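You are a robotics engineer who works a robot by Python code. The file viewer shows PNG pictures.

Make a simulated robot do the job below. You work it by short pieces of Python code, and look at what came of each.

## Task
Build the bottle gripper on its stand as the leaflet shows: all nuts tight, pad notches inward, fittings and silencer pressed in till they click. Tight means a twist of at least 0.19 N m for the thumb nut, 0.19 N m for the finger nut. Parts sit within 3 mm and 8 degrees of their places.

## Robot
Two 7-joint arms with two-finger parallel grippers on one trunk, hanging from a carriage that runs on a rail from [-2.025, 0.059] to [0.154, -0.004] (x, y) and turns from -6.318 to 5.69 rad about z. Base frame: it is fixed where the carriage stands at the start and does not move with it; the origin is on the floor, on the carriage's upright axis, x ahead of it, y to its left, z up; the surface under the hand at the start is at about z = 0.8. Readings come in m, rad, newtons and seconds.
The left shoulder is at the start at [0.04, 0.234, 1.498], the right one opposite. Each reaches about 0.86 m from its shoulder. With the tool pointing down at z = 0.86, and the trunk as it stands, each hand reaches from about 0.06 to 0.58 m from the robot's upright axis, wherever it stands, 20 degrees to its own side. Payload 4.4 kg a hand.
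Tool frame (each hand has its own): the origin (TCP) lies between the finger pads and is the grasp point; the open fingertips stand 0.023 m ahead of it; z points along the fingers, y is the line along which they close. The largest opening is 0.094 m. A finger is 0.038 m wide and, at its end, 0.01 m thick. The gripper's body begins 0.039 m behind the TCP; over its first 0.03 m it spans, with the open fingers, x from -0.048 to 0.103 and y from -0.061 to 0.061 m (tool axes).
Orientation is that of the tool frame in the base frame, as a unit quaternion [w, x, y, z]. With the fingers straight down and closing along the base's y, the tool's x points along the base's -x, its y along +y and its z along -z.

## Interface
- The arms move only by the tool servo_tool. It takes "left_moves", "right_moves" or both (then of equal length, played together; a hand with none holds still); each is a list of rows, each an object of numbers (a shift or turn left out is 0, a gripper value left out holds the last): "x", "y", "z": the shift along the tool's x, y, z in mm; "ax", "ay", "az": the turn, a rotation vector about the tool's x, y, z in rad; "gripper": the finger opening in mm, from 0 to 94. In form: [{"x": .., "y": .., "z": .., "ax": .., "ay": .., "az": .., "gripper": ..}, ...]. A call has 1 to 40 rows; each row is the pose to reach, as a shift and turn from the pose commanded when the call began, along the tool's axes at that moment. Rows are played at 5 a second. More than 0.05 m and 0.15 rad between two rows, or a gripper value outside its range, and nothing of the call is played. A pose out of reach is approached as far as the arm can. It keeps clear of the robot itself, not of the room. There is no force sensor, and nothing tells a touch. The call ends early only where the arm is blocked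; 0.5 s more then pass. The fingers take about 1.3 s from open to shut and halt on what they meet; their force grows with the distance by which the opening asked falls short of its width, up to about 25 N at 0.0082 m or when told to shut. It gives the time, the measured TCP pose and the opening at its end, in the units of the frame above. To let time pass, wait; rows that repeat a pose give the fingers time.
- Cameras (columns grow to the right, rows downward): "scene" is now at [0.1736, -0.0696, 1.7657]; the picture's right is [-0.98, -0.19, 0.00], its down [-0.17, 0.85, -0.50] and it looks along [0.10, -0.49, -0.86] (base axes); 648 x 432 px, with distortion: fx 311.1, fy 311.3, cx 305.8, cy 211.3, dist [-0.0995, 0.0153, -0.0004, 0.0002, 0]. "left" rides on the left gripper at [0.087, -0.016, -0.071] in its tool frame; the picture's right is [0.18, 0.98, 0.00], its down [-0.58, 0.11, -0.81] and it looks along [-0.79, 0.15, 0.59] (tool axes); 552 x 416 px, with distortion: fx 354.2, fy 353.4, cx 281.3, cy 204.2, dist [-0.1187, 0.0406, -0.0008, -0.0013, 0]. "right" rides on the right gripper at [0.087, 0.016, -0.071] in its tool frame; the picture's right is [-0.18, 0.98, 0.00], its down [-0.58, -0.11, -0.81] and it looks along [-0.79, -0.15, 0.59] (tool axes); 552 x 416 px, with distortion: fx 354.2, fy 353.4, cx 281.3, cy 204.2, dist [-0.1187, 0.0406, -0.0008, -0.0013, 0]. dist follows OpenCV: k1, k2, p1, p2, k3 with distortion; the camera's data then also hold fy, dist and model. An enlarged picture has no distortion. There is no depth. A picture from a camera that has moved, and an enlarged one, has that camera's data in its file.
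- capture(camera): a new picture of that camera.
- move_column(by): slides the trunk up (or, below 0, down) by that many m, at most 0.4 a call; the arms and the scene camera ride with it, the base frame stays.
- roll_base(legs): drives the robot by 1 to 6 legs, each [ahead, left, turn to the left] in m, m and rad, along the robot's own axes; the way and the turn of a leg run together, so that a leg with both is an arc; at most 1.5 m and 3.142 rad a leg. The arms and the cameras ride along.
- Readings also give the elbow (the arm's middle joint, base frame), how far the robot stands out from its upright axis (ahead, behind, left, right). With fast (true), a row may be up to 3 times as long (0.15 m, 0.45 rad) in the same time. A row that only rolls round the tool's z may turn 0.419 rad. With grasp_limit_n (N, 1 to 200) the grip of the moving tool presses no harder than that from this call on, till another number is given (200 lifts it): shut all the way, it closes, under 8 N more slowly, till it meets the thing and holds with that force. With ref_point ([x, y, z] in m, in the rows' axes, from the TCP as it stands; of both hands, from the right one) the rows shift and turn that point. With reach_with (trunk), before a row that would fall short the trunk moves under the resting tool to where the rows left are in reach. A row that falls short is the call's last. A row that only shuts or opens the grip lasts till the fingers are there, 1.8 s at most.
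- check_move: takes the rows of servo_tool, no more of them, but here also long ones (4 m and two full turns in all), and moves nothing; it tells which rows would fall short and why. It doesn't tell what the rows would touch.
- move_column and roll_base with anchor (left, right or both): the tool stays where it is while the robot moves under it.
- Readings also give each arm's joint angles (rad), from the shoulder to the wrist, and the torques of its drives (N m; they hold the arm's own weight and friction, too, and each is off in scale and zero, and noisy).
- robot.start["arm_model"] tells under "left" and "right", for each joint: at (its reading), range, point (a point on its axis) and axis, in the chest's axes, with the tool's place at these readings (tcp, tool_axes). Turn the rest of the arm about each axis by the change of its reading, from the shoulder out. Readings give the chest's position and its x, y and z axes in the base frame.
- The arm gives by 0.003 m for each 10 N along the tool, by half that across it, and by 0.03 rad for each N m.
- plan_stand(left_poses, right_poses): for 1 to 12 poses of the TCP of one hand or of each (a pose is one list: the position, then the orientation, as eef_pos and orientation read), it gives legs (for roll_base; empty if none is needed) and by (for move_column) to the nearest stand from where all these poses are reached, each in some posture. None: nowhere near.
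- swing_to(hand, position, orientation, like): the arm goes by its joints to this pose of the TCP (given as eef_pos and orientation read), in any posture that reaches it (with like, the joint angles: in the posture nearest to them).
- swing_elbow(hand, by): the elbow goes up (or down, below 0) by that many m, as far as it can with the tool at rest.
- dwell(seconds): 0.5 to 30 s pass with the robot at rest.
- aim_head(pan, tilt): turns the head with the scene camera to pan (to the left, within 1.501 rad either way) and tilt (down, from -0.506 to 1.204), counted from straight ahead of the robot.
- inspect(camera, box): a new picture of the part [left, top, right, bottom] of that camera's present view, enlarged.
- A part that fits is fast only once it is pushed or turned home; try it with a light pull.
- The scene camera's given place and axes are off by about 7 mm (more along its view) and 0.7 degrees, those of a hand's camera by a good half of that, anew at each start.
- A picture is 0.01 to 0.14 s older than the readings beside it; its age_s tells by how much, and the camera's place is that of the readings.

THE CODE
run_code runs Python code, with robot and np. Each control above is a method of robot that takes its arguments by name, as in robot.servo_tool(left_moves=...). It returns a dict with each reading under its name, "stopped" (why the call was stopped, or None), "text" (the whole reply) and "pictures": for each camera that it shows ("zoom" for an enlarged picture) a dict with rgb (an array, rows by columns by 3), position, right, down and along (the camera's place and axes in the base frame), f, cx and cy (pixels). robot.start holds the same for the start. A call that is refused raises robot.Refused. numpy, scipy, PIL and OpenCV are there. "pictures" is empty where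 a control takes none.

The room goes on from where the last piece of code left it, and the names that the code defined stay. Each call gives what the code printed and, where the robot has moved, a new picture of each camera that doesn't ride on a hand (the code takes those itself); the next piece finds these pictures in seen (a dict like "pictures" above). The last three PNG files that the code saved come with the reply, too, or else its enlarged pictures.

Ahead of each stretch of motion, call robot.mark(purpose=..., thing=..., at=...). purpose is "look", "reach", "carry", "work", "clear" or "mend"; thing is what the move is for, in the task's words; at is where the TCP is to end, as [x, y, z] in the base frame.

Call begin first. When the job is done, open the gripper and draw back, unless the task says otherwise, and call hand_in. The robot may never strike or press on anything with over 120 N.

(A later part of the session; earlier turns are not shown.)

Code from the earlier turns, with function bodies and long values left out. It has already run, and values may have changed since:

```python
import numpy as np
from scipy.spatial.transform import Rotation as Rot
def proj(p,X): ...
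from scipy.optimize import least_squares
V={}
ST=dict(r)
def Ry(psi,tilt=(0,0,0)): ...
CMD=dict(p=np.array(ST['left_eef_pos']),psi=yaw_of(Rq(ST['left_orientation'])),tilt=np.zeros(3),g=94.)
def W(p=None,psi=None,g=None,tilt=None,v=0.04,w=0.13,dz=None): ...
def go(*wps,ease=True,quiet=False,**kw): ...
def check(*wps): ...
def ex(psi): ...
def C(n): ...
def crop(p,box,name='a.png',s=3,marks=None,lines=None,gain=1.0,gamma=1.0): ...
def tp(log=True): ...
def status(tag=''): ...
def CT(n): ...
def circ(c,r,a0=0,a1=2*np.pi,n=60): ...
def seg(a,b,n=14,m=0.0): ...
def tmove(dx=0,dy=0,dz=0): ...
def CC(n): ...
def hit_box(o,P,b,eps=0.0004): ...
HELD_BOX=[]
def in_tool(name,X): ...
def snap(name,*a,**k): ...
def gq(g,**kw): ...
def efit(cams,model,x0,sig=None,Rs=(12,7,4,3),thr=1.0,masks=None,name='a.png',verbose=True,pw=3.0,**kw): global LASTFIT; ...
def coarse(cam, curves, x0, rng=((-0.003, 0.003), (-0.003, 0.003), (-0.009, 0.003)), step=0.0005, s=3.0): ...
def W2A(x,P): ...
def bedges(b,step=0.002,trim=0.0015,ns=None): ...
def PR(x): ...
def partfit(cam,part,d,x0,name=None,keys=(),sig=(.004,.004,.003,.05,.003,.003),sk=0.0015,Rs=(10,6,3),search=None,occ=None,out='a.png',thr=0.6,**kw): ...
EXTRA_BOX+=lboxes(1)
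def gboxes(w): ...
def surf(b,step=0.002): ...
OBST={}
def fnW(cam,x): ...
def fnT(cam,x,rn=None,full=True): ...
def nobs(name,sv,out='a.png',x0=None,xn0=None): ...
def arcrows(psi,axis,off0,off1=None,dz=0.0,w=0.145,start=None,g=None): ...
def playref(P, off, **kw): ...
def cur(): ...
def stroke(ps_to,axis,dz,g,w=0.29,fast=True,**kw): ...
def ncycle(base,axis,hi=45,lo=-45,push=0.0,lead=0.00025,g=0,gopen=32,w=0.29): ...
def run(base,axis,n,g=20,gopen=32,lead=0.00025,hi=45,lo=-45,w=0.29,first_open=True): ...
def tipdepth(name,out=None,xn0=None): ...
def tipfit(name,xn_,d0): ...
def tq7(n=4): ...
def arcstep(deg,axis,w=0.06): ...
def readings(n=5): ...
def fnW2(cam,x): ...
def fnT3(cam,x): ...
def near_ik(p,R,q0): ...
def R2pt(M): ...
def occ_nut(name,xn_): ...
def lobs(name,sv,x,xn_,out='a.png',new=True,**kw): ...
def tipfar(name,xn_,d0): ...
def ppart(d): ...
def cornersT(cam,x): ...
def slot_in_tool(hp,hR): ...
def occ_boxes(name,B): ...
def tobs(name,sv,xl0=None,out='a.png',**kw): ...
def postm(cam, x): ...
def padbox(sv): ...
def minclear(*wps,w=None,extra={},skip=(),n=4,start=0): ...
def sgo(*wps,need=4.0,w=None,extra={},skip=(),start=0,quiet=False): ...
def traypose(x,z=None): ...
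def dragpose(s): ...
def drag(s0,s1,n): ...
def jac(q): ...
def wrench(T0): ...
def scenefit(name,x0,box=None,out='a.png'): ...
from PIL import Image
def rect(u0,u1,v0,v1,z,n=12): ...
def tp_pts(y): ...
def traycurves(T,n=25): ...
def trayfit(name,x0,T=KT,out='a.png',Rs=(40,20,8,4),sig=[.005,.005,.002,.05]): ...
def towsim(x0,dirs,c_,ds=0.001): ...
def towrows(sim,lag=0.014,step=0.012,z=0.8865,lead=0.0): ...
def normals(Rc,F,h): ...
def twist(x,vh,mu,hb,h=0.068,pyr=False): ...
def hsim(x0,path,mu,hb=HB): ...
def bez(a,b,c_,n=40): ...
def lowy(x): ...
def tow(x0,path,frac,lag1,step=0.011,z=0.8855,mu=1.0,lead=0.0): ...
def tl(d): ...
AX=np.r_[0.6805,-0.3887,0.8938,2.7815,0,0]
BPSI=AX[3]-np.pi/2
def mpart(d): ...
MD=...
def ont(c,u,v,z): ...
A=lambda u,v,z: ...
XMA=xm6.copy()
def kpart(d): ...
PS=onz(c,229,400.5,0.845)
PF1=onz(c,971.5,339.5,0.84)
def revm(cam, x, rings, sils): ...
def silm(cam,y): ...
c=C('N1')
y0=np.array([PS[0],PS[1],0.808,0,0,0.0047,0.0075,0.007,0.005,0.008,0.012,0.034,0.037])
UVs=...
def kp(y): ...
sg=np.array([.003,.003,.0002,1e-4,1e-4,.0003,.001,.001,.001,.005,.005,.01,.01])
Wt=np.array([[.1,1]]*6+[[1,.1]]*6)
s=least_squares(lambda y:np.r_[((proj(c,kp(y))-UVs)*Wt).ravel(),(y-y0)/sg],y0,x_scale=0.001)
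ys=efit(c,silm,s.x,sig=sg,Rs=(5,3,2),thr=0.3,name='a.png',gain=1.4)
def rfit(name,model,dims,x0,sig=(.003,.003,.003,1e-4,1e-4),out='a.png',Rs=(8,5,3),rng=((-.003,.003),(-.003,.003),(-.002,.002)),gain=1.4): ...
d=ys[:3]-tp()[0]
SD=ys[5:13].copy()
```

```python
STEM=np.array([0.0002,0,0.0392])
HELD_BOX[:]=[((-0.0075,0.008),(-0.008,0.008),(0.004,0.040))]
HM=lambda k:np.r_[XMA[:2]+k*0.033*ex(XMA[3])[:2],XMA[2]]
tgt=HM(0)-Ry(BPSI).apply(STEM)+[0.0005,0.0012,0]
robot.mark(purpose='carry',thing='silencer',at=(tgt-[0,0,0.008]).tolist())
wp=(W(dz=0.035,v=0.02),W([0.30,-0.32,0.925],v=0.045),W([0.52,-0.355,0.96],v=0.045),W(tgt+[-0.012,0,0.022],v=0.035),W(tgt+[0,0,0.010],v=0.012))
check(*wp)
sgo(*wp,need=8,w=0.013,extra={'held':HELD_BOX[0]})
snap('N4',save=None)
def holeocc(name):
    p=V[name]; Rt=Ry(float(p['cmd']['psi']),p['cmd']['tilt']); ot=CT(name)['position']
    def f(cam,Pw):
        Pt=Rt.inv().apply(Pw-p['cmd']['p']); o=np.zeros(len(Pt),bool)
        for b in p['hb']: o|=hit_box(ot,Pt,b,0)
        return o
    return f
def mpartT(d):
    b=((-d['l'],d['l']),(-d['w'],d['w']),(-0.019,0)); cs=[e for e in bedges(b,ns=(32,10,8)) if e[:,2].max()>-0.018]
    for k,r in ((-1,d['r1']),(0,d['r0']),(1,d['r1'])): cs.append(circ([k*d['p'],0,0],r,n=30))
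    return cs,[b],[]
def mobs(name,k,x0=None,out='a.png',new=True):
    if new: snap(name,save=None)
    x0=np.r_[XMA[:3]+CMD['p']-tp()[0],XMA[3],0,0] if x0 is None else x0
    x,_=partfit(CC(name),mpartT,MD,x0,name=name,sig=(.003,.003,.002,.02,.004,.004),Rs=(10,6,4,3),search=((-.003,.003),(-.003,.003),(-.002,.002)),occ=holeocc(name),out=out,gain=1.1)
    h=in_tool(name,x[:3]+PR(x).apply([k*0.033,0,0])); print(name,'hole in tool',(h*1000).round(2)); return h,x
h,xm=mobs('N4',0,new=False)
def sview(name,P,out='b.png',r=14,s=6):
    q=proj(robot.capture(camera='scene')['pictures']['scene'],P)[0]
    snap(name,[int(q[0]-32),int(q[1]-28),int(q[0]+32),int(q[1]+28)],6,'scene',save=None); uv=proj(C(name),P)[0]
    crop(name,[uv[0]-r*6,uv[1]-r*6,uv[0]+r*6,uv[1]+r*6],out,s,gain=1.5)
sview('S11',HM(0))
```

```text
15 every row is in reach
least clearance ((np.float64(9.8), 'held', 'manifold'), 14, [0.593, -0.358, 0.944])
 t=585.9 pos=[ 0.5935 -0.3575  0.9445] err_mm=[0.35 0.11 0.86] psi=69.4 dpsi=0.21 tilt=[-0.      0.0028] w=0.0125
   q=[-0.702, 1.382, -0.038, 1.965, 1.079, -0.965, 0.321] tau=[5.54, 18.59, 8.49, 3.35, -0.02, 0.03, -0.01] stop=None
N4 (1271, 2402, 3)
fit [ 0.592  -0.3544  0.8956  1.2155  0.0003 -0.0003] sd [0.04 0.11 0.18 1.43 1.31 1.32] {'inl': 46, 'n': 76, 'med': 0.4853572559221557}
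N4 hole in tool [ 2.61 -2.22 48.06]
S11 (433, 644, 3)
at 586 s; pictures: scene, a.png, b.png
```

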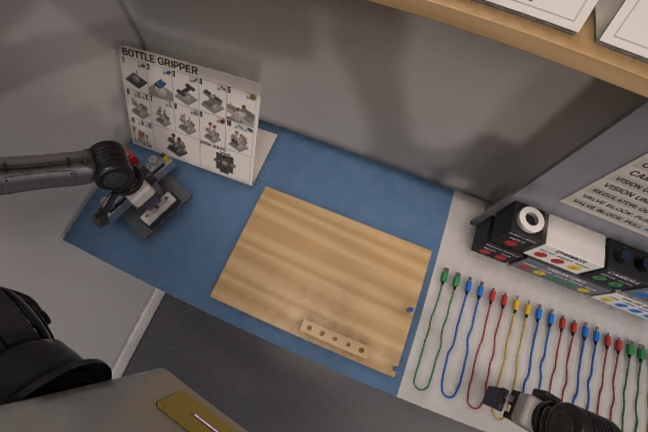

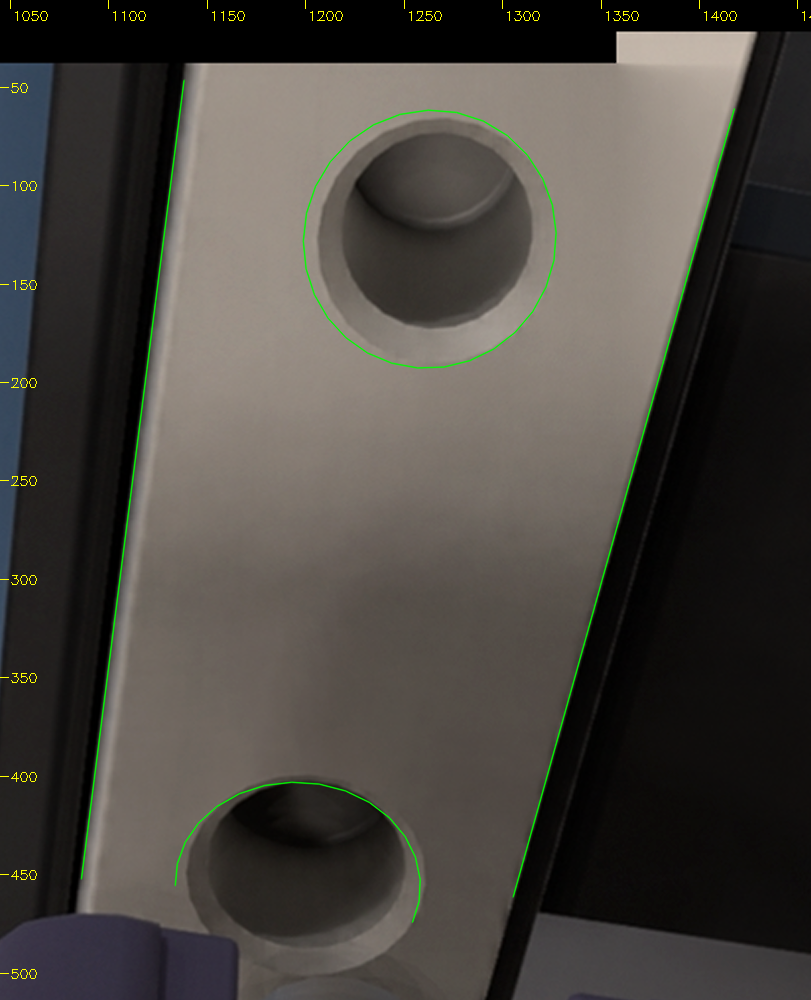

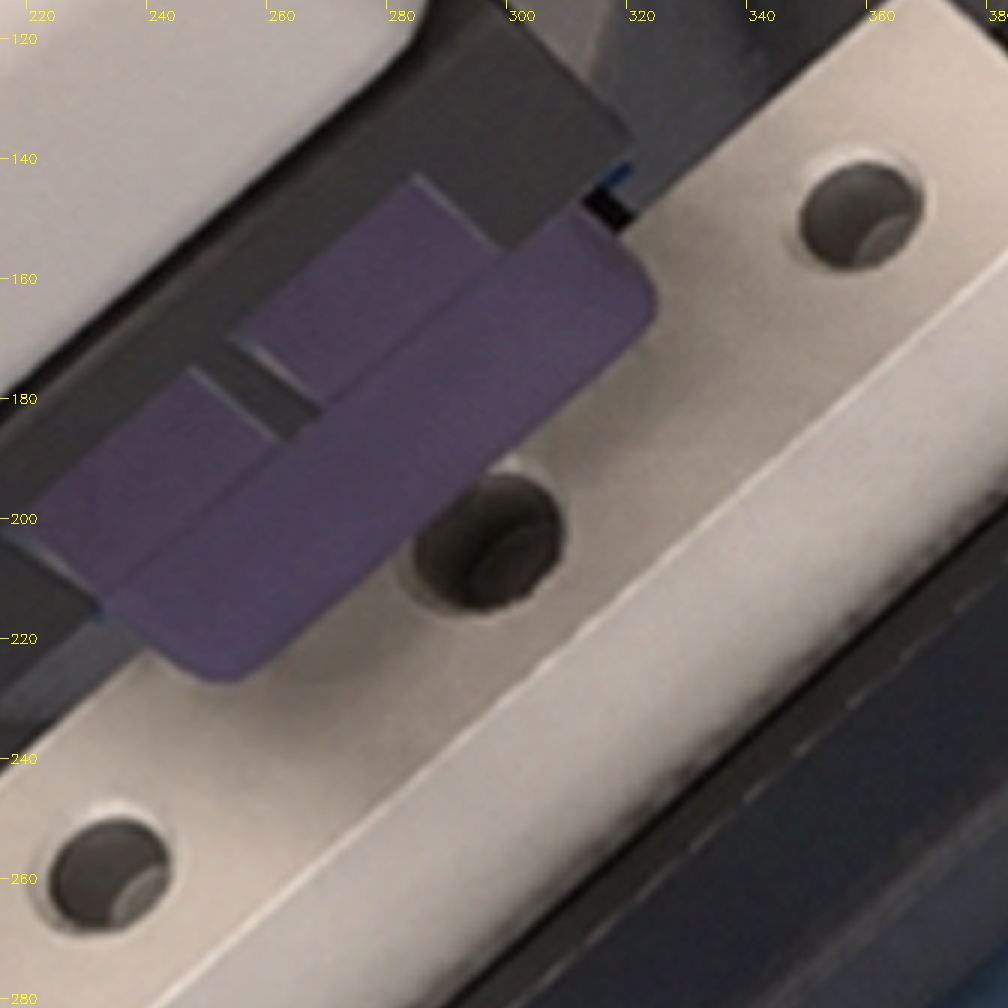

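```python
ct=CT('N4')
for z in (0.048,0.049,0.050,0.051):
    f=lambda u,v:ont(ct,u,v,z)*1000
    a=(f(1206,126)+f(1328,130))/2; a2=(f(1270,65)+f(1261,192))/2; b=(f(1139,449)+f(1260,453))/2; b2=(f(1201,400)+f(1198,501))/2
    print(z,'near',a2[0].round(2),a[1].round(2),'mid',b2[0].round(2),b[1].round(2),'pitch',(a2[0]-b2[0]).round(2),'dia',(f(1328,130)-f(1206,126))[1].round(2),(f(1260,453)-f(1139,449))[1].round(2),'edges',f(1149,45)[1].round(2),f(1421,50)[1].round(2),f(1093,465)[1].round(2),f(1296,505)[1].round(2))
crop('N4',[1080,360,1330,640],'a.png',4,gain=1.5);
```

```text
0.048 near 35.56 -2.06 mid 3.23 -1.97 pitch 32.33 dia 9.96 12.06 edges -12.57 8.61 -12.33 9.11
0.049 near 35.09 -1.94 mid 2.49 -1.85 pitch 32.6 dia 10.04 12.16 edges -12.54 8.82 -12.3 9.33
0.05 near 34.62 -1.82 mid 1.75 -1.73 pitch 32.87 dia 10.12 12.26 edges -12.51 9.03 -12.26 9.54
0.051 near 34.14 -1.7 mid 1.0 -1.61 pitch 33.14 dia 10.21 12.36 edges -12.47 9.23 -12.23 9.75
at 586 s; pictures: a.png
```

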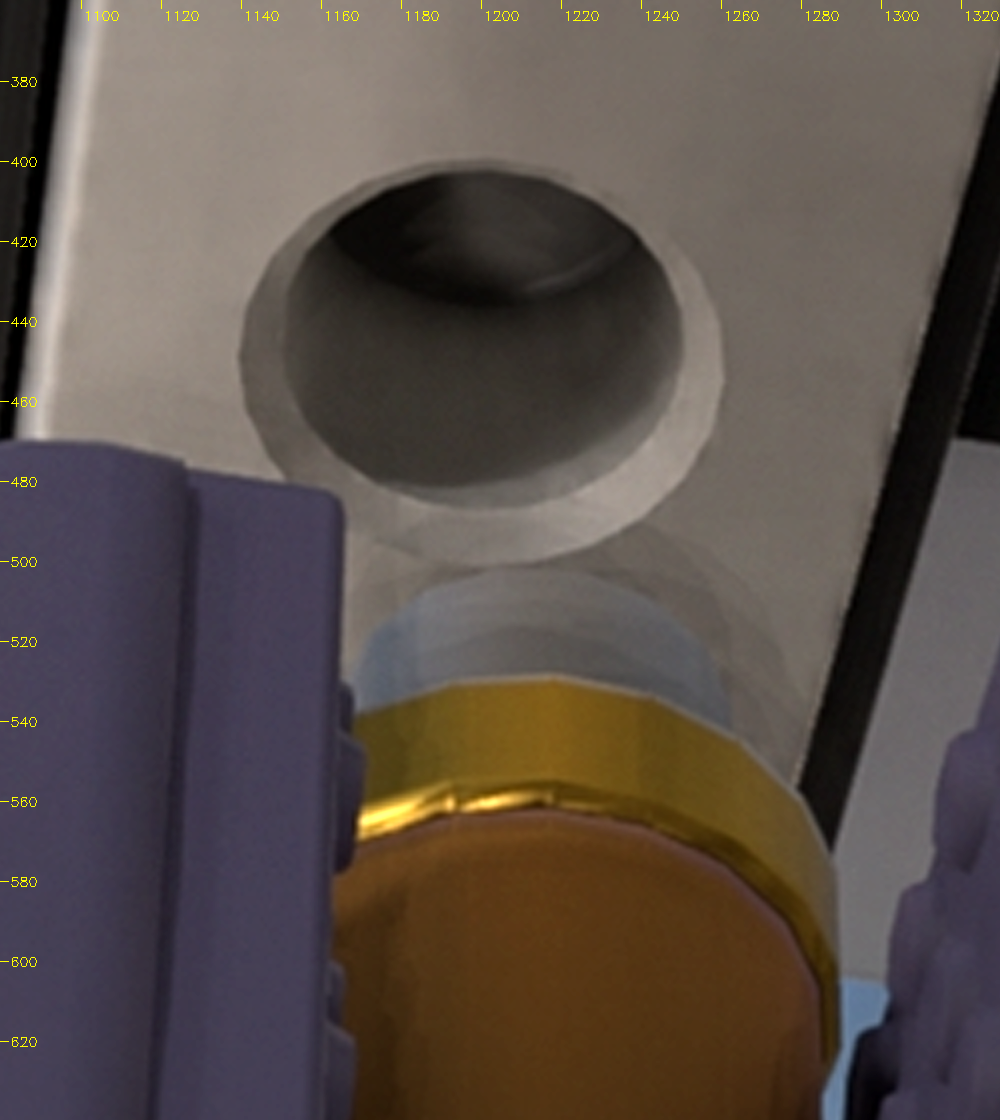

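```python
HD=dict(p=0.033,r1=0.0051,r0=0.00615,b1=0.004,b0=0.005,cd=0.0011)
def hpart(d):
    cs=[]
    for k,r,b in ((-1,d['r1'],d['b1']),(0,d['r0'],d['b0']),(1,d['r1'],d['b1'])): cs+= [circ([k*d['p'],0,0],r,n=40),circ([k*d['p'],0,-d['cd']],b,n=40)]
    return cs,[],[]
def hobs(name,k,guess,keys=(),out='a.png',new=True,rng=((-.002,.002),(-.002,.002),(0,0)),sz=0.001,occ2=None):
    global HD
    if new: snap(name,save=None)
    c_=V[name]['cmd']; Rt=Ry(float(c_['psi'])); yaw=XMA[3]; x0=np.r_[c_['p']+Rt.apply(np.array(guess))-k*0.033*ex(yaw),yaw,0,0]
    o1=holeocc(name); occ=o1 if occ2 is None else (lambda cam,P:o1(cam,P)|occ2(cam,P,x0))
    x,d=partfit(CC(name),hpart,HD,x0,name=name,keys=keys,sk=0.0005,sig=(.003,.003,sz,.01,.002,.002),Rs=(6,4,3),search=rng,occ=occ,out=out,thr=0.35,gain=1.3)
    if keys: HD=d
    h=in_tool(name,x[:3]+PR(x).apply([k*0.033,0,0])); print(name,'hole in tool',(h*1000).round(2)); return h
h=hobs('N4',0,[0.00145,-0.0017,0.0504],keys=('r1','r0','b1','b0','cd'),new=False,rng=None,out='b.png')
p0=tp()[0]
go(W(tmove(0.0011,-0.0015,0.0085),v=0.005))
h=hobs('N5',0,h-Ry(CMD['psi']).inv().apply(tp()[0]-p0))
```

```text
fit [ 0.5921 -0.3556  0.8932  1.2149 -0.     -0.      0.0051  0.0062  0.0041  0.0052  0.001 ] sd [0.02 0.08 0.16 0.75 0.66 0.66 0.02 0.03 0.01 0.03 0.05] {'inl': 119, 'n': 130, 'med': 0.10416791190574481}
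{'r1': 5.11, 'r0': 6.21, 'b1': 4.09, 'b0': 5.17, 'cd': 1.05}
N4 hole in tool [ 1.52 -1.64 50.37]
 t=586.8 pos=[ 0.5924 -0.355   0.9363] err_mm=[0.27 1.03 1.2 ] psi=69.4 dpsi=0.10 tilt=[-0.0007  0.0019] w=0.0125
   q=[-0.646, 1.346, -0.087, 1.951, 1.054, -0.983, 0.311] tau=[5.56, 19.33, 7.95, 3.27, -0.03, 0.06, -0.01] stop=None
N5 (1271, 2402, 3)
fit [ 0.5929 -0.356   0.8935  1.2116 -0.     -0.    ] sd [0.1  0.11 0.19 3.31 0.67 0.67] {'inl': 80, 'n': 80, 'med': 0.16624855718652504}
N5 hole in tool [ 0.39  0.73 41.62]
at 587 s; pictures: scene, b.png, a.png
```

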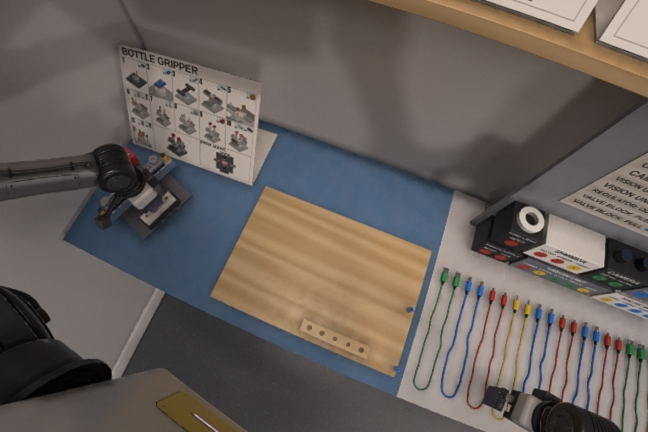

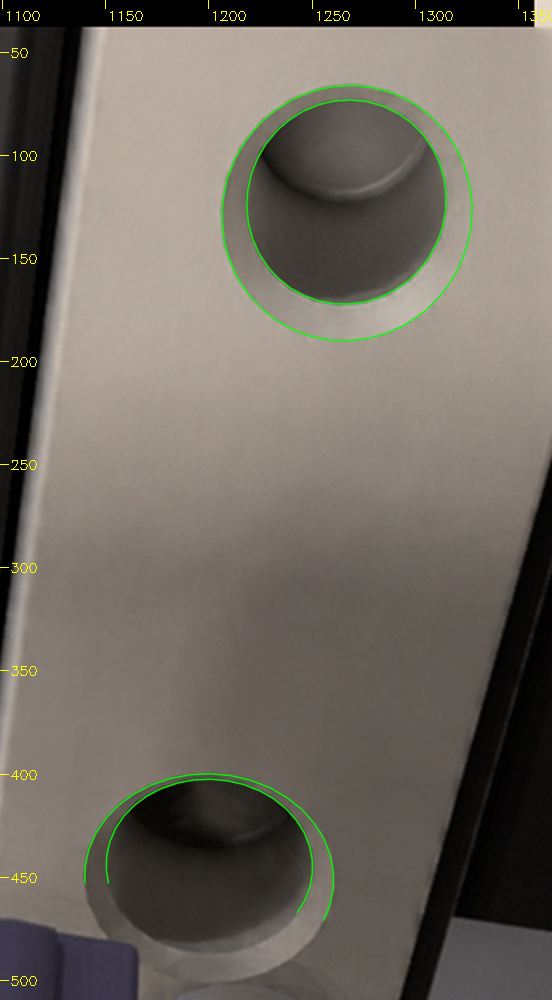

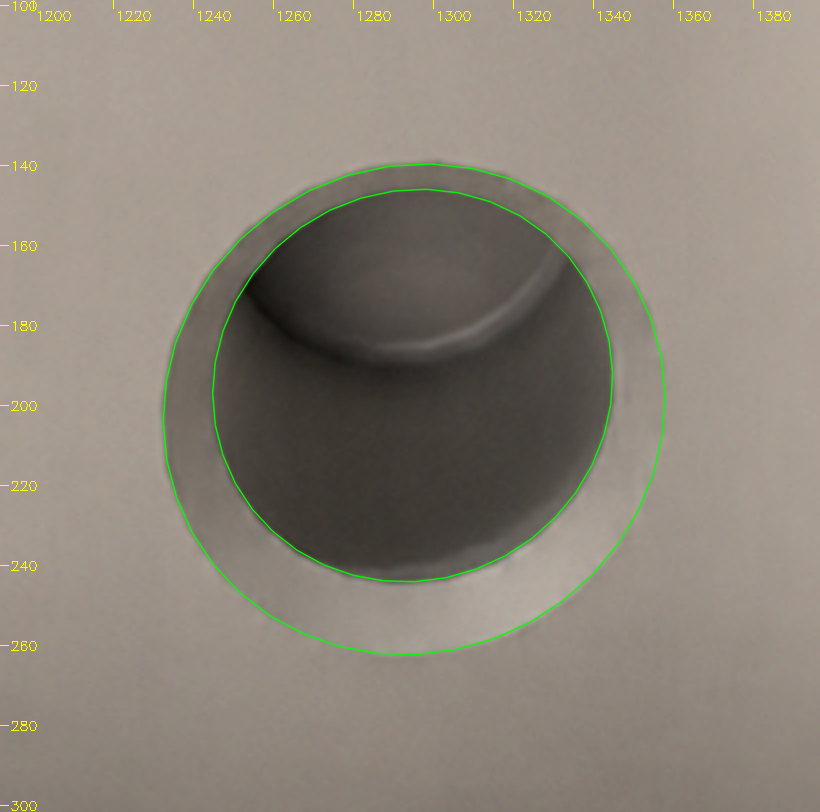

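```python
robot.mark(purpose='work',thing='silencer',at=(CMD['p']-[0,0,0.0105]).tolist())
z_before=tp()[0][2]
go(W(tmove(0.0001,0.0005,0.0015),v=0.002),W(tmove(0.0001,0.0005,0.0065),v=0.0025))
TQ0=np.array(ST['left_joint torques'])
print('moved',(z_before-tp()[0][2])*1000)
h=hobs('N6',0,[0.0002,0.0001,h[2]-(z_before-tp()[0][2])],out=None)
crop('N6',[1080,420,1330,700],'a.png',4,gain=1.5);
```

```text
t=587.6 pos=[ 0.5922 -0.3564  0.9291] err_mm=[-0.4  -0.27  0.48] psi=69.4 dpsi=0.09 tilt=[-0.0006  0.0011] w=0.0125
   q=[-0.618, 1.325, -0.112, 1.936, 1.044, -0.988, 0.295] tau=[5.55, 20.25, 8.52, 3.03, -0.03, -0.04, -0.07] stop=None
moved 7.224812803688918
N6 (1271, 2402, 3)
fit [ 0.5925 -0.356   0.894   1.2116 -0.     -0.    ] sd [0.1  0.11 0.18 3.31 0.66 0.66] {'inl': 78, 'n': 80, 'med': 0.13026040153755247}
N6 hole in tool [ 0.08 -0.19 34.66]
at 588 s; pictures: scene, a.png
```

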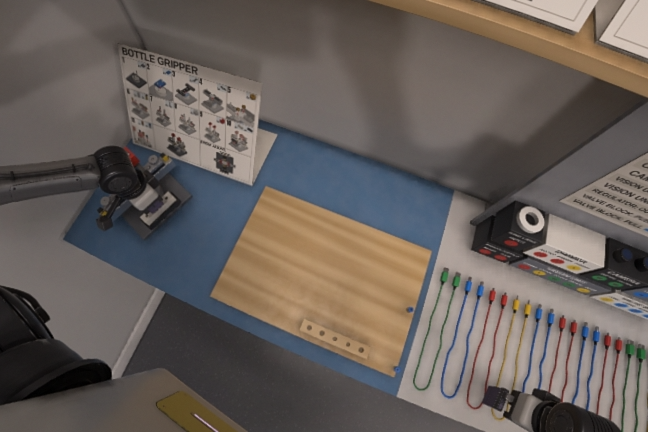

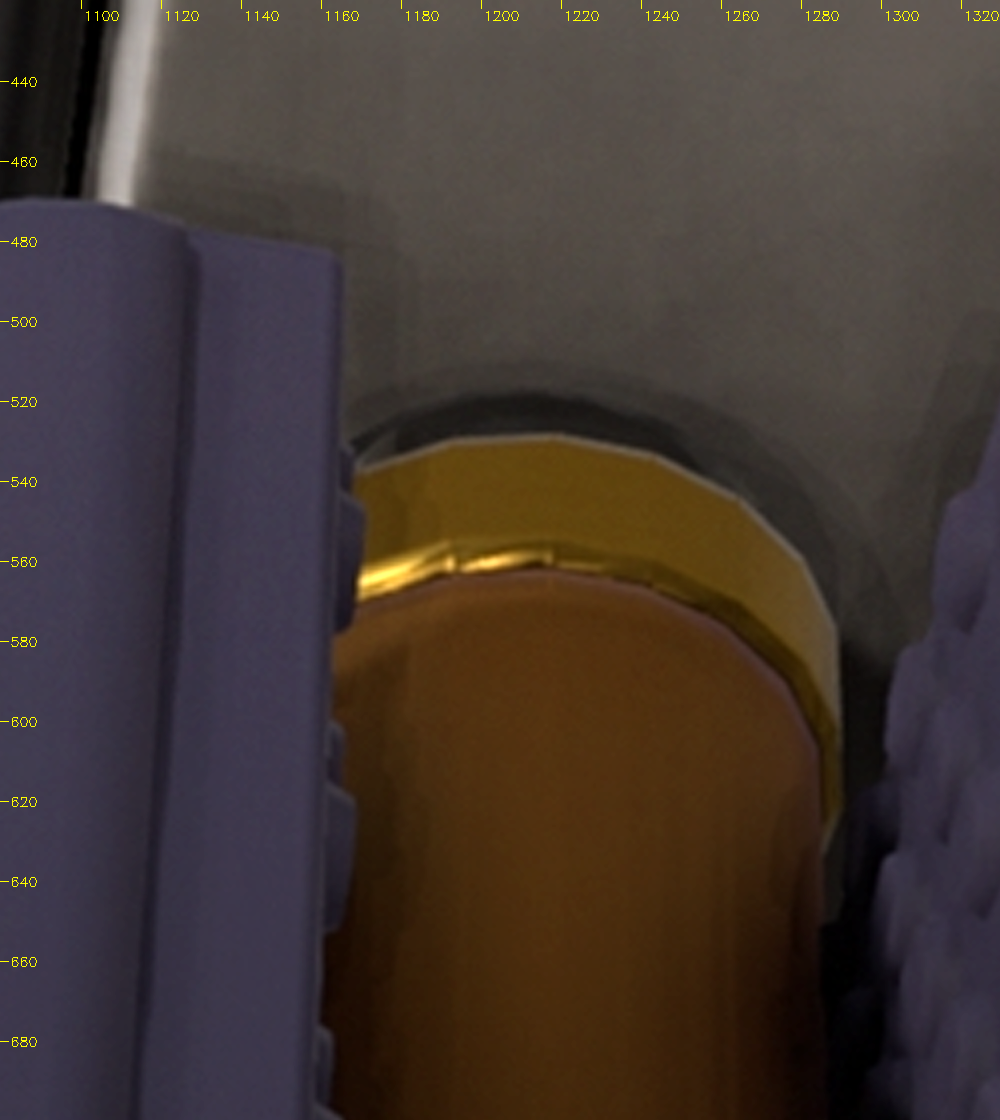

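```python
def zlog(tag=''):
    p=tp()[0]; F=wrench(TQ0); print(f"{tag} cmd {CMD['p'][2]*1000:.1f} z {p[2]*1000:.2f} lag {(p[2]-CMD['p'][2])*1000:.2f} F {F[:3].round(1)} w {ST['left_gripper_width']}"); return p[2]-CMD['p'][2]
for dz in (0.003,0.003,0.002,0.002):
    go(W(tmove(0,0,dz),v=0.003),quiet=True)
    if zlog()>0.007: break
h=hobs('N7',0,[0.0002,0.0,0.031],out=None)
a=crop('N7',[1080,460,1330,860],None,2.4,gain=1.6); b=crop('N6',[1080,460,1330,860],None,2.4,gain=1.6)
Image.fromarray(np.hstack([b,a])).save('a.png')
```

```text
cmd 925.6 z 926.21 lag 0.60 F [3.7 4.8 3.5] w 0.0125
 cmd 922.6 z 926.13 lag 3.52 F [ -3.5 -11.4 -19.5] w 0.0125
 cmd 920.6 z 926.10 lag 5.49 F [ -4.3 -16.4 -32. ] w 0.0125
 cmd 918.6 z 926.49 lag 7.87 F [ -1.  -12.3 -28.5] w 0.0126
N7 (1271, 2402, 3)
fit [ 0.5925 -0.3557  0.8876  1.2118 -0.     -0.    ] sd [0.1  0.11 0.18 3.31 0.66 0.66] {'inl': 80, 'n': 80, 'med': 0.13443045521796887}
N7 hole in tool [ 0.38 -0.3  31.01]
at 590 s; pictures: scene, a.png
```

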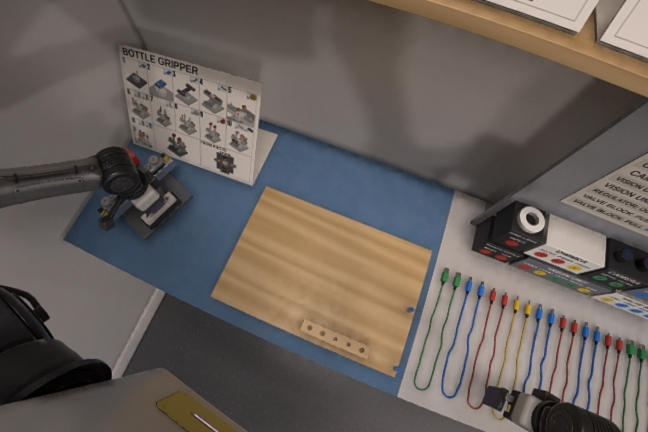

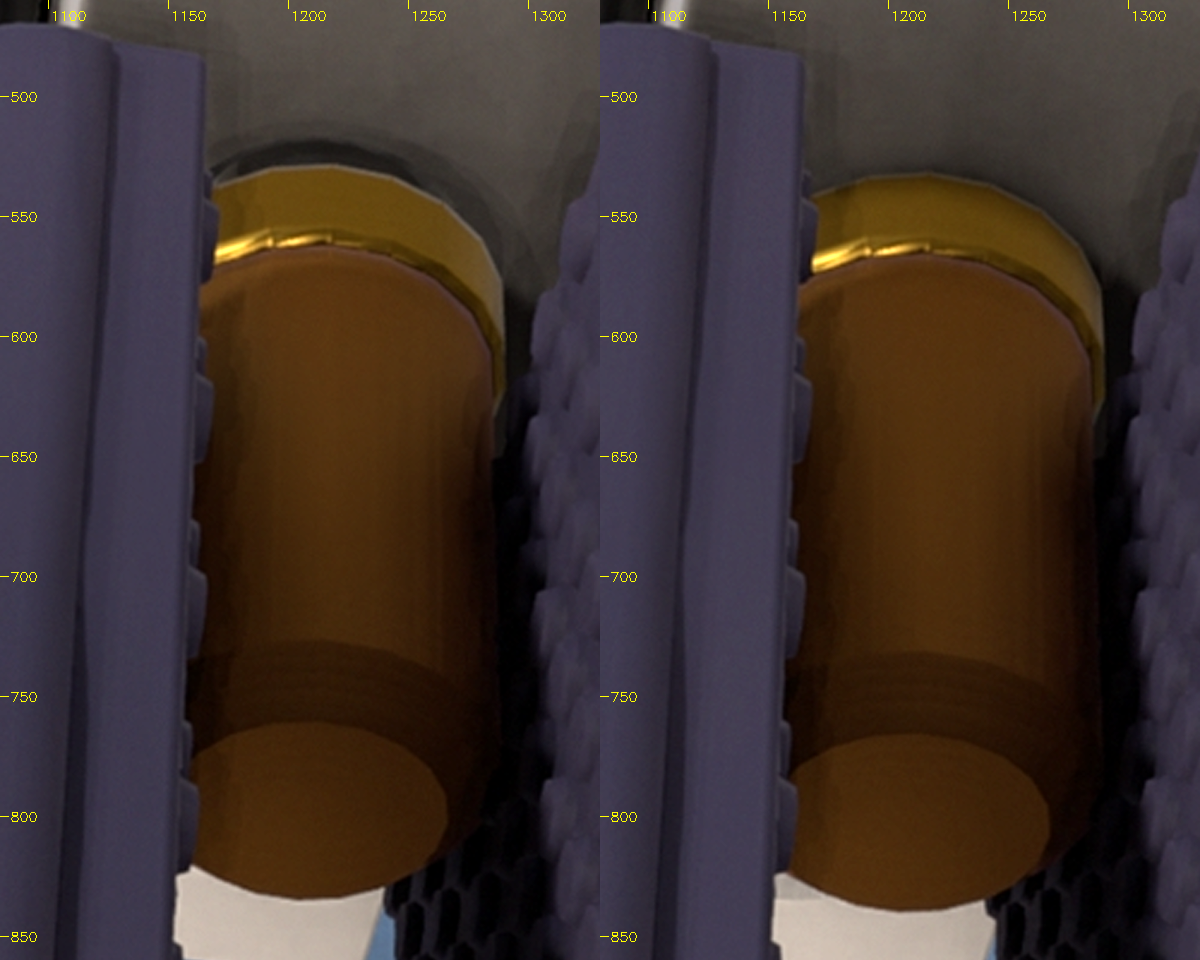

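```python
go(W(np.r_[CMD['p'][:2],0.929],v=0.004),quiet=True); zlog('pull')
h=hobs('N8',0,[0.0002,0.0,0.032],out='b.png',sz=0.003,rng=((-.001,.001),(-.001,.001),(-.002,.004)))
a=crop('N8',[1080,100,1400,860],None,1.3,gain=1.6); b=crop('N7',[1080,100,1400,860],None,1.3,gain=1.6)
Image.fromarray(np.hstack([b,a])).save('a.png')
```

```text
pull cmd 929.0 z 929.05 lag 0.05 F [1.5 3.8 5.1] w 0.0125
N8 (1271, 2402, 3)
fit [ 0.5925 -0.3557  0.898   1.2117 -0.     -0.    ] sd [0.1  0.12 0.2  3.31 0.66 0.66] {'inl': 80, 'n': 80, 'med': 0.12744598138250218}
N8 hole in tool [ 0.38 -0.31 30.98]
at 591 s; pictures: scene, b.png, a.png
```

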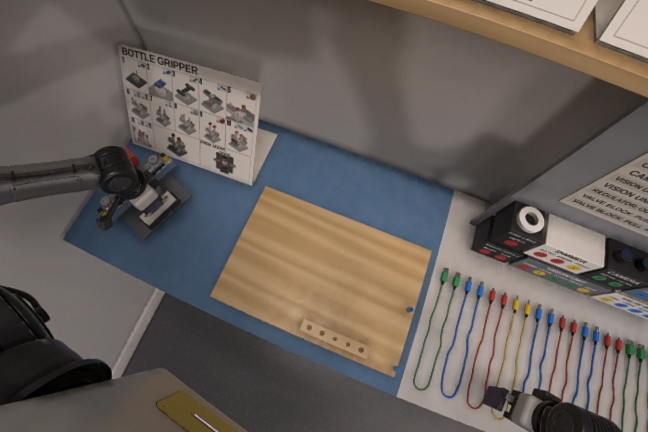

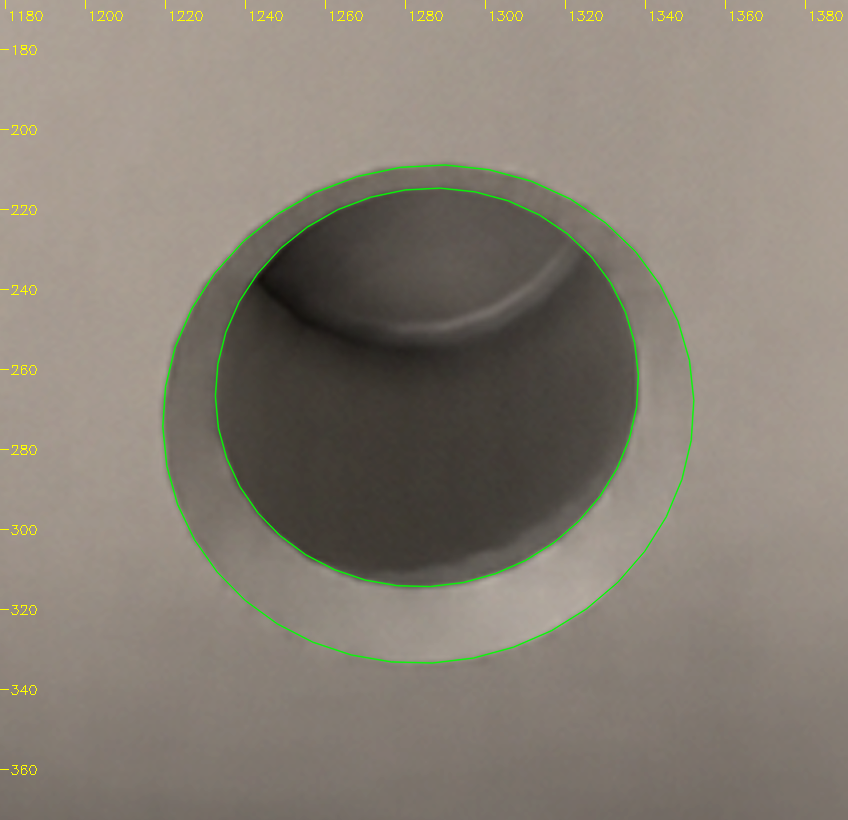

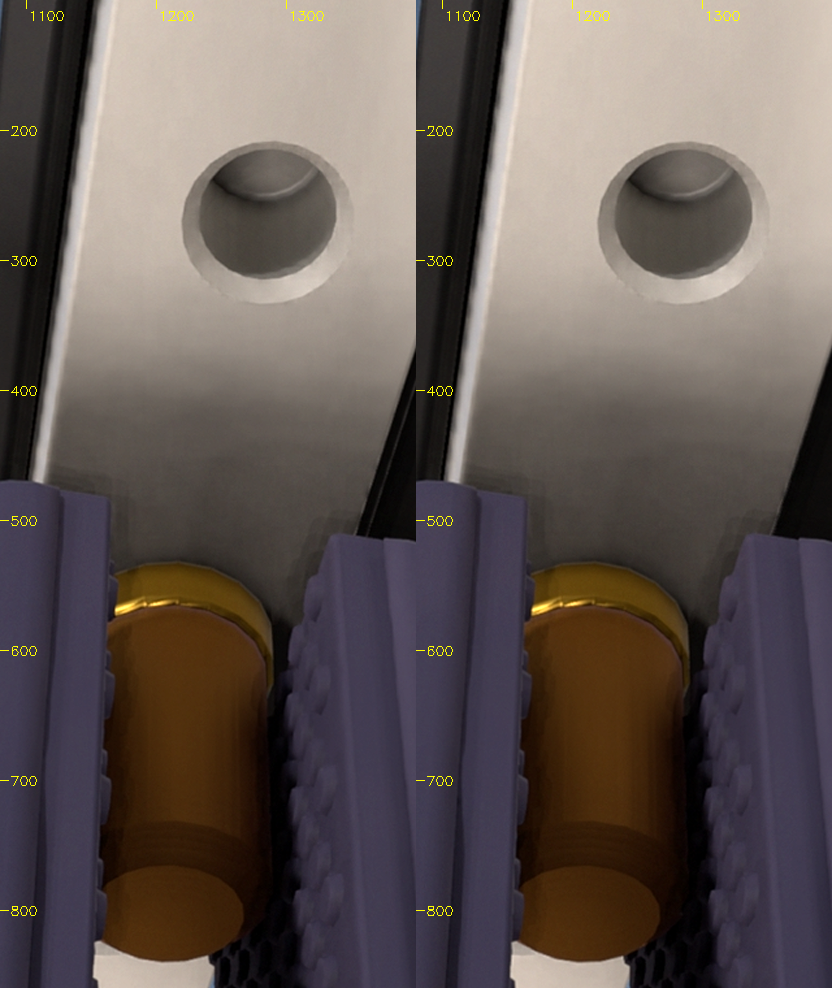

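```python
go(W(np.r_[CMD['p'][:2],0.9245],v=0.003),quiet=True); zlog('down')
hA=W2A(AX,HM(0)); print(hA)
sb=((0.0927-0.0076,0.0927+0.0076),(0.0012-0.0076,0.0012+0.0076),(0,0.027)); OBST['silencer']=surf(sb); EXTRA_BOX.append(sb); HELD_BOX[:]=[]
robot.mark(purpose='clear',thing='silencer',at=np.r_[CMD['p'][:2],0.96].tolist())
gq(32)
up=(W(np.r_[CMD['p'][:2],0.962],v=0.018),)
wp=(W([0.52,-0.36,0.968],v=0.04),W([0.10,-0.37,0.925],v=0.047),W([PF1[0]+0.025,PF1[1],0.905],v=0.045),W([PF1[0],PF1[1]+0.003,0.884],v=0.022))
check(*up,*wp)
sgo(*up,need=5,quiet=True)
robot.mark(purpose='reach',thing='fitting',at=[PF1[0],PF1[1],0.843])
sgo(*wp,need=12)
snap('F1',save=None)
uv=proj(C('F1'),PF1)[0]; crop('F1',[uv[0]-200,uv[1]-330,uv[0]+200,uv[1]+120],'a.png',2.4,gain=1.3)
sview('S12',HM(0),r=24,s=3.5)
```

```text
down cmd 924.5 z 927.71 lag 3.21 F [-3.1 -4.2 -7.2] w 0.0125
[0.0928 0.0028 0.0006]
20 every row is in reach
least clearance ((np.float64(7.4), 'fin+1', 'silencer'), 0, [0.593, -0.356, 0.928])
least clearance ((np.float64(18.8), 'tip+1', 'silencer'), 0, [0.588, -0.356, 0.962])
 t=597.4 pos=[-0.095  -0.3553  0.8856] err_mm=[ 0.97 -4.04  1.63] psi=69.4 dpsi=0.23 tilt=[0.0003 0.002 ] w=0.0315
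   q=[0.548, -0.248, -1.143, 1.094, 0.398, -1.552, 0.951] tau=[18.63, -15.32, 4.42, 8.42, 0.1, 0.11, -0.16] stop=None
F1 (1271, 2402, 3)
S12 (433, 644, 3)
at 597 s; pictures: scene, a.png, b.png
```

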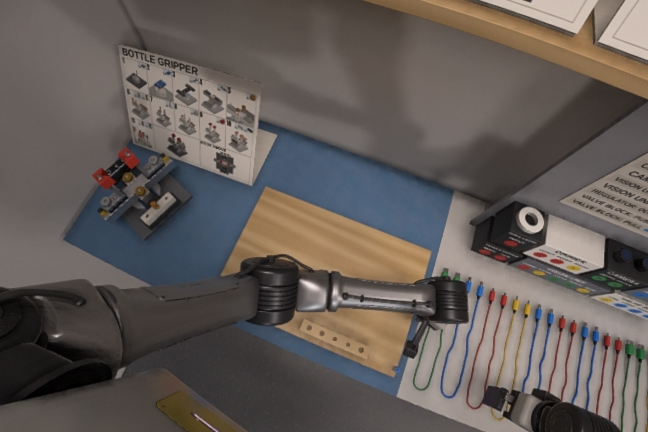

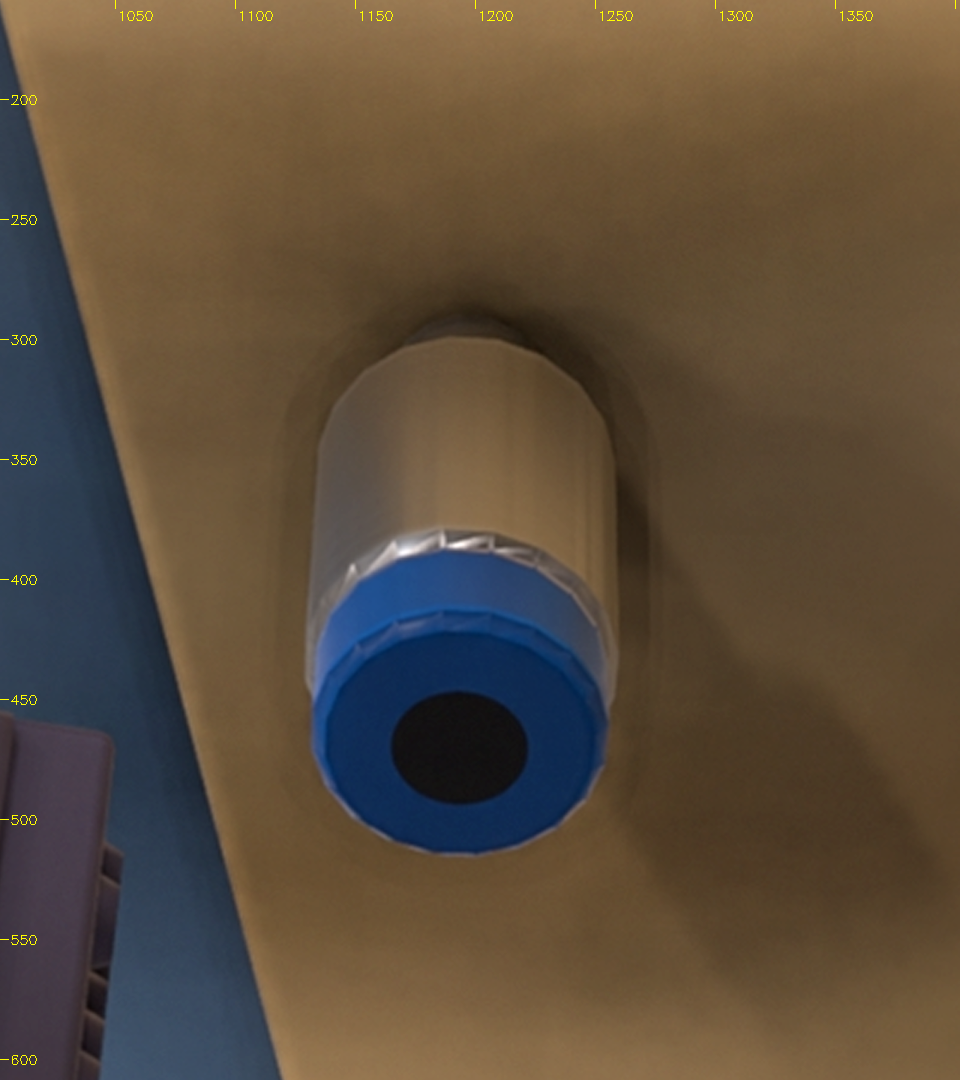

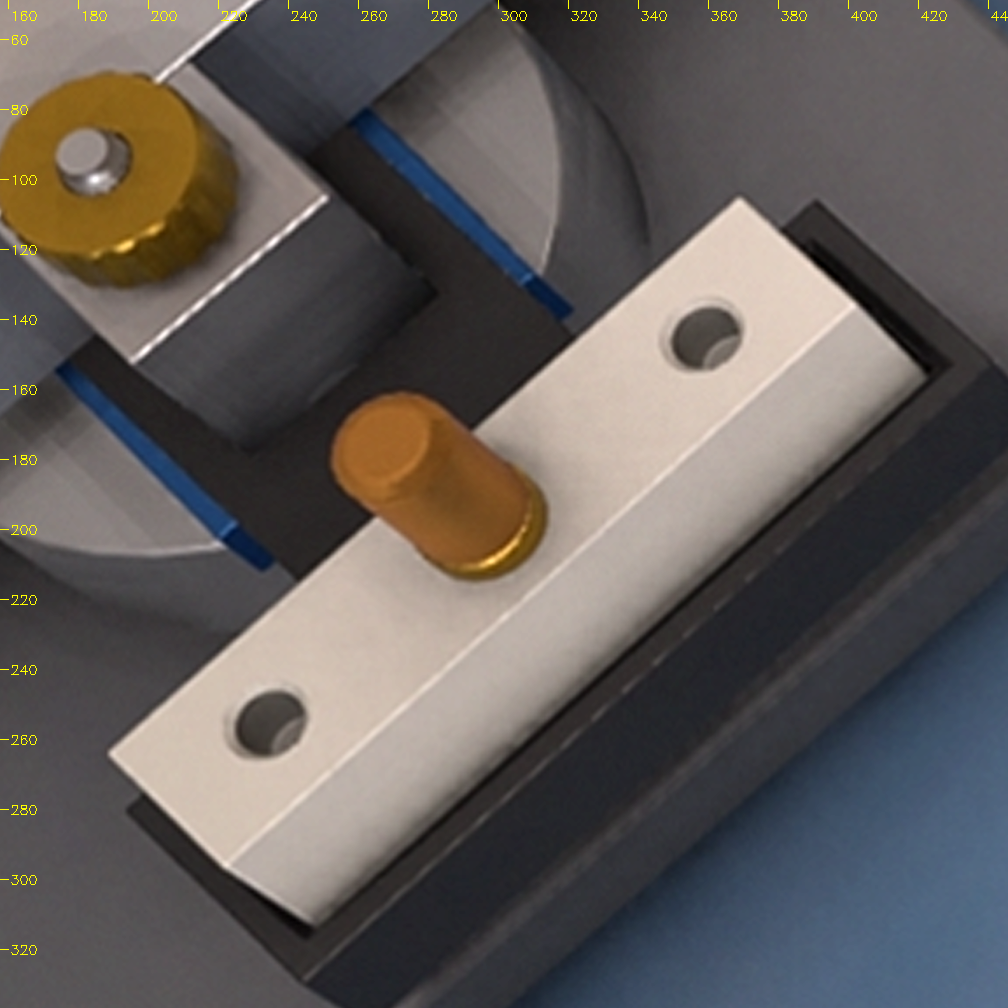

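```python
def mcheck(name):
    c=C(name); x,_=partfit(c,mpartT,dict(MD,r1=0.0041,r0=0.0052),np.r_[XMA[:3],XMA[3],0,0],sig=(.003,.003,1e-5,.02,1e-5,1e-5),Rs=(5,3,2),search=((-.003,.003),(-.003,.003),(0,0)),out=None,verbose=False)
    return x
xs=scenefit('S13',AX,out=None)
for n,xa in (('S9',[0.6817,-0.3887]),('S10',[0.6815,-0.3887]),('S13',xs[:2])): x=mcheck(n); print(n,((x[:2]-xa)*1000).round(2),np.degrees(x[3]).round(2))
def fitm(cam,y):
    rs,rb,rk,ri,z0,z1,z2,z3=y[5:13]
    return revm(cam,y,[(rs,0.0005,0.6),(rb,z0,1.3),(rb,z1,1.1),(rk,z2,1.5),(rk-0.0005,z3,3.1),(ri,z3,3.1)],[(rb,z0+0.002,z1-0.001)])
c=C('F1')
UVs=[(1198,289),(1197,299),(1195,379),(1195,412),(1194,446),(1193,493),(1165,469),(1222,471),(1132,462),(1255,466),(1131,400),(1260,405)]
def kp(y):
    a=np.arctan2(*(c['position']-y[:3])[1::-1]); e=np.array([np.cos(a),np.sin(a),0]); n=np.array([-e[1],e[0],0]); Z=np.array([0,0,1.]); rs,rb,rk,ri,z0,z1,z2,z3=y[5:13]
    return y[:3]+np.array([rs*e+0.0005*Z,rb*e+z0*Z,rb*e+z1*Z,rk*e+z2*Z,ri*e+z3*Z,-ri*e+z3*Z,ri*n+z3*Z,-ri*n+z3*Z,rk*n+z2*Z,-rk*n+z2*Z,rb*n+(z0+z1)/2*Z,-rb*n+(z0+z1)/2*Z])
y0=np.array([PF1[0],PF1[1],0.808,0,0,0.0037,0.007,0.0065,0.003,0.008,0.022,0.027,0.0275])
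sg=np.array([.003,.003,.0002,1e-4,1e-4,.0002,.001,.001,.001,.005,.005,.01,.01])
s=least_squares(lambda y:np.r_[((proj(c,kp(y))-UVs)*Wt).ravel(),(y-y0)/sg,(y[12]-y[11]-0.0005)/0.0002,(y[9]-0.008)/0.0003],y0,x_scale=0.001); print((s.x*1000).round(2))
sg[9]=0.0005
yf=efit(c,fitm,s.x,sig=sg,Rs=(4,3,2),thr=0.3,name='a.png',gain=1.4)
```

```text
S13 (922, 996, 3)
fit [ 0.6815 -0.3884  2.7824] sd [0.03 0.03 0.43] {'inl': 797, 'n': 935, 'med': 0.47147785199566905}
stand [ 0.6815 -0.3884] 159.4
S9 [-88.04  32.45] 69.69
S10 [-88.    32.52] 69.65
S13 [-88.12  32.67] 69.92
[ -97.12 -354.99  808.      0.      0.      3.68    7.03    6.42    2.95    7.98   22.36   27.08   27.73]
fit [-0.0971 -0.3547  0.808   0.      0.      0.0037  0.0069  0.0064  0.0029  0.0082  0.0227  0.0274  0.0282] sd [0.02 0.08 0.07 0.03 0.03 0.06 0.02 0.02 0.02 0.11 0.11 0.11 0.09] {'inl': 173, 'n': 182, 'med': 0.24640769578462768}
at 597 s; pictures: a.png
```

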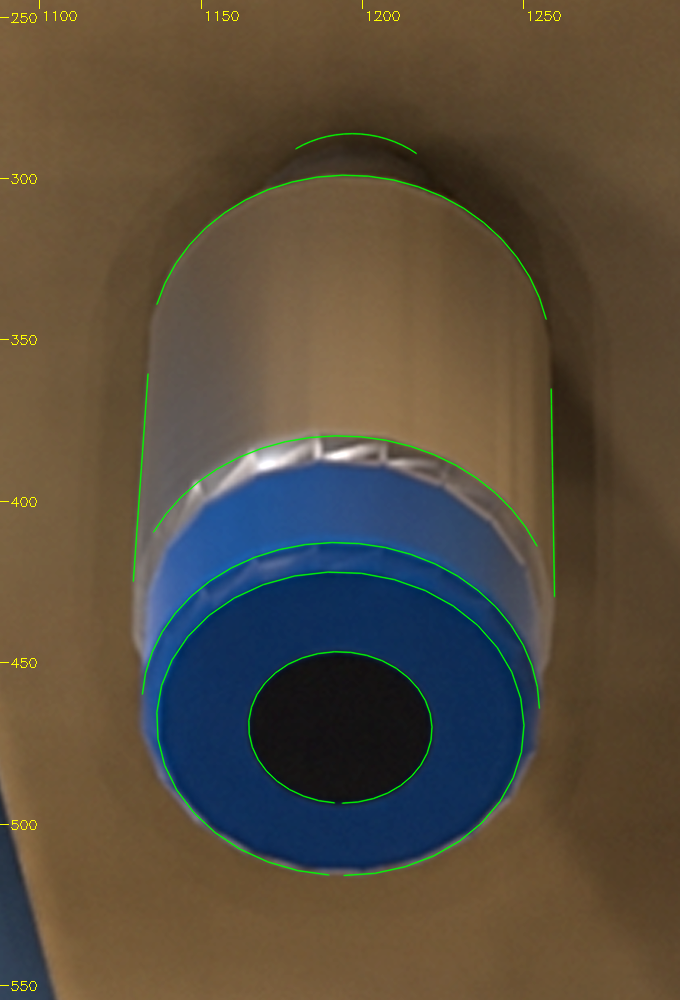

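```python
FD=yf[5:13].copy()
pm=tp()[0]; d=yf[:3]-pm; print(d)
go(W(CMD['p']+[0.8*d[0],0.8*d[1],-0.032],v=0.015))
snap('F2',save=None)
y=rfit('F2',fitm,FD,np.r_[yf[:3]+CMD['p']-tp()[0],0,0],sig=(.003,.003,.0005,1e-4,1e-4),rng=((-.003,.003),(-.003,.003),(0,0)))
```

```text
[-0.0021  0.0006 -0.0776]
 t=598.3 pos=[-0.0983 -0.3548  0.8542] err_mm=[-0.67 -4.05  2.19] psi=69.4 dpsi=0.16 tilt=[-0.0015  0.0019] w=0.0315
   q=[0.588, -0.264, -1.243, 0.965, 0.478, -1.426, 0.979] tau=[19.35, -15.02, 4.93, 7.83, 0.2, 0.03, -0.12] stop=None
F2 (1271, 2402, 3)
fit [-0.0962 -0.3515  0.806   0.     -0.    ] sd [0.02 0.09 0.1  0.03 0.03] {'inl': 160, 'n': 182, 'med': 0.4504123079956719}
F2 in tool [-0.22  1.64 46.01] tilt [ 0. -0.]
at 598 s; pictures: scene, a.png
```

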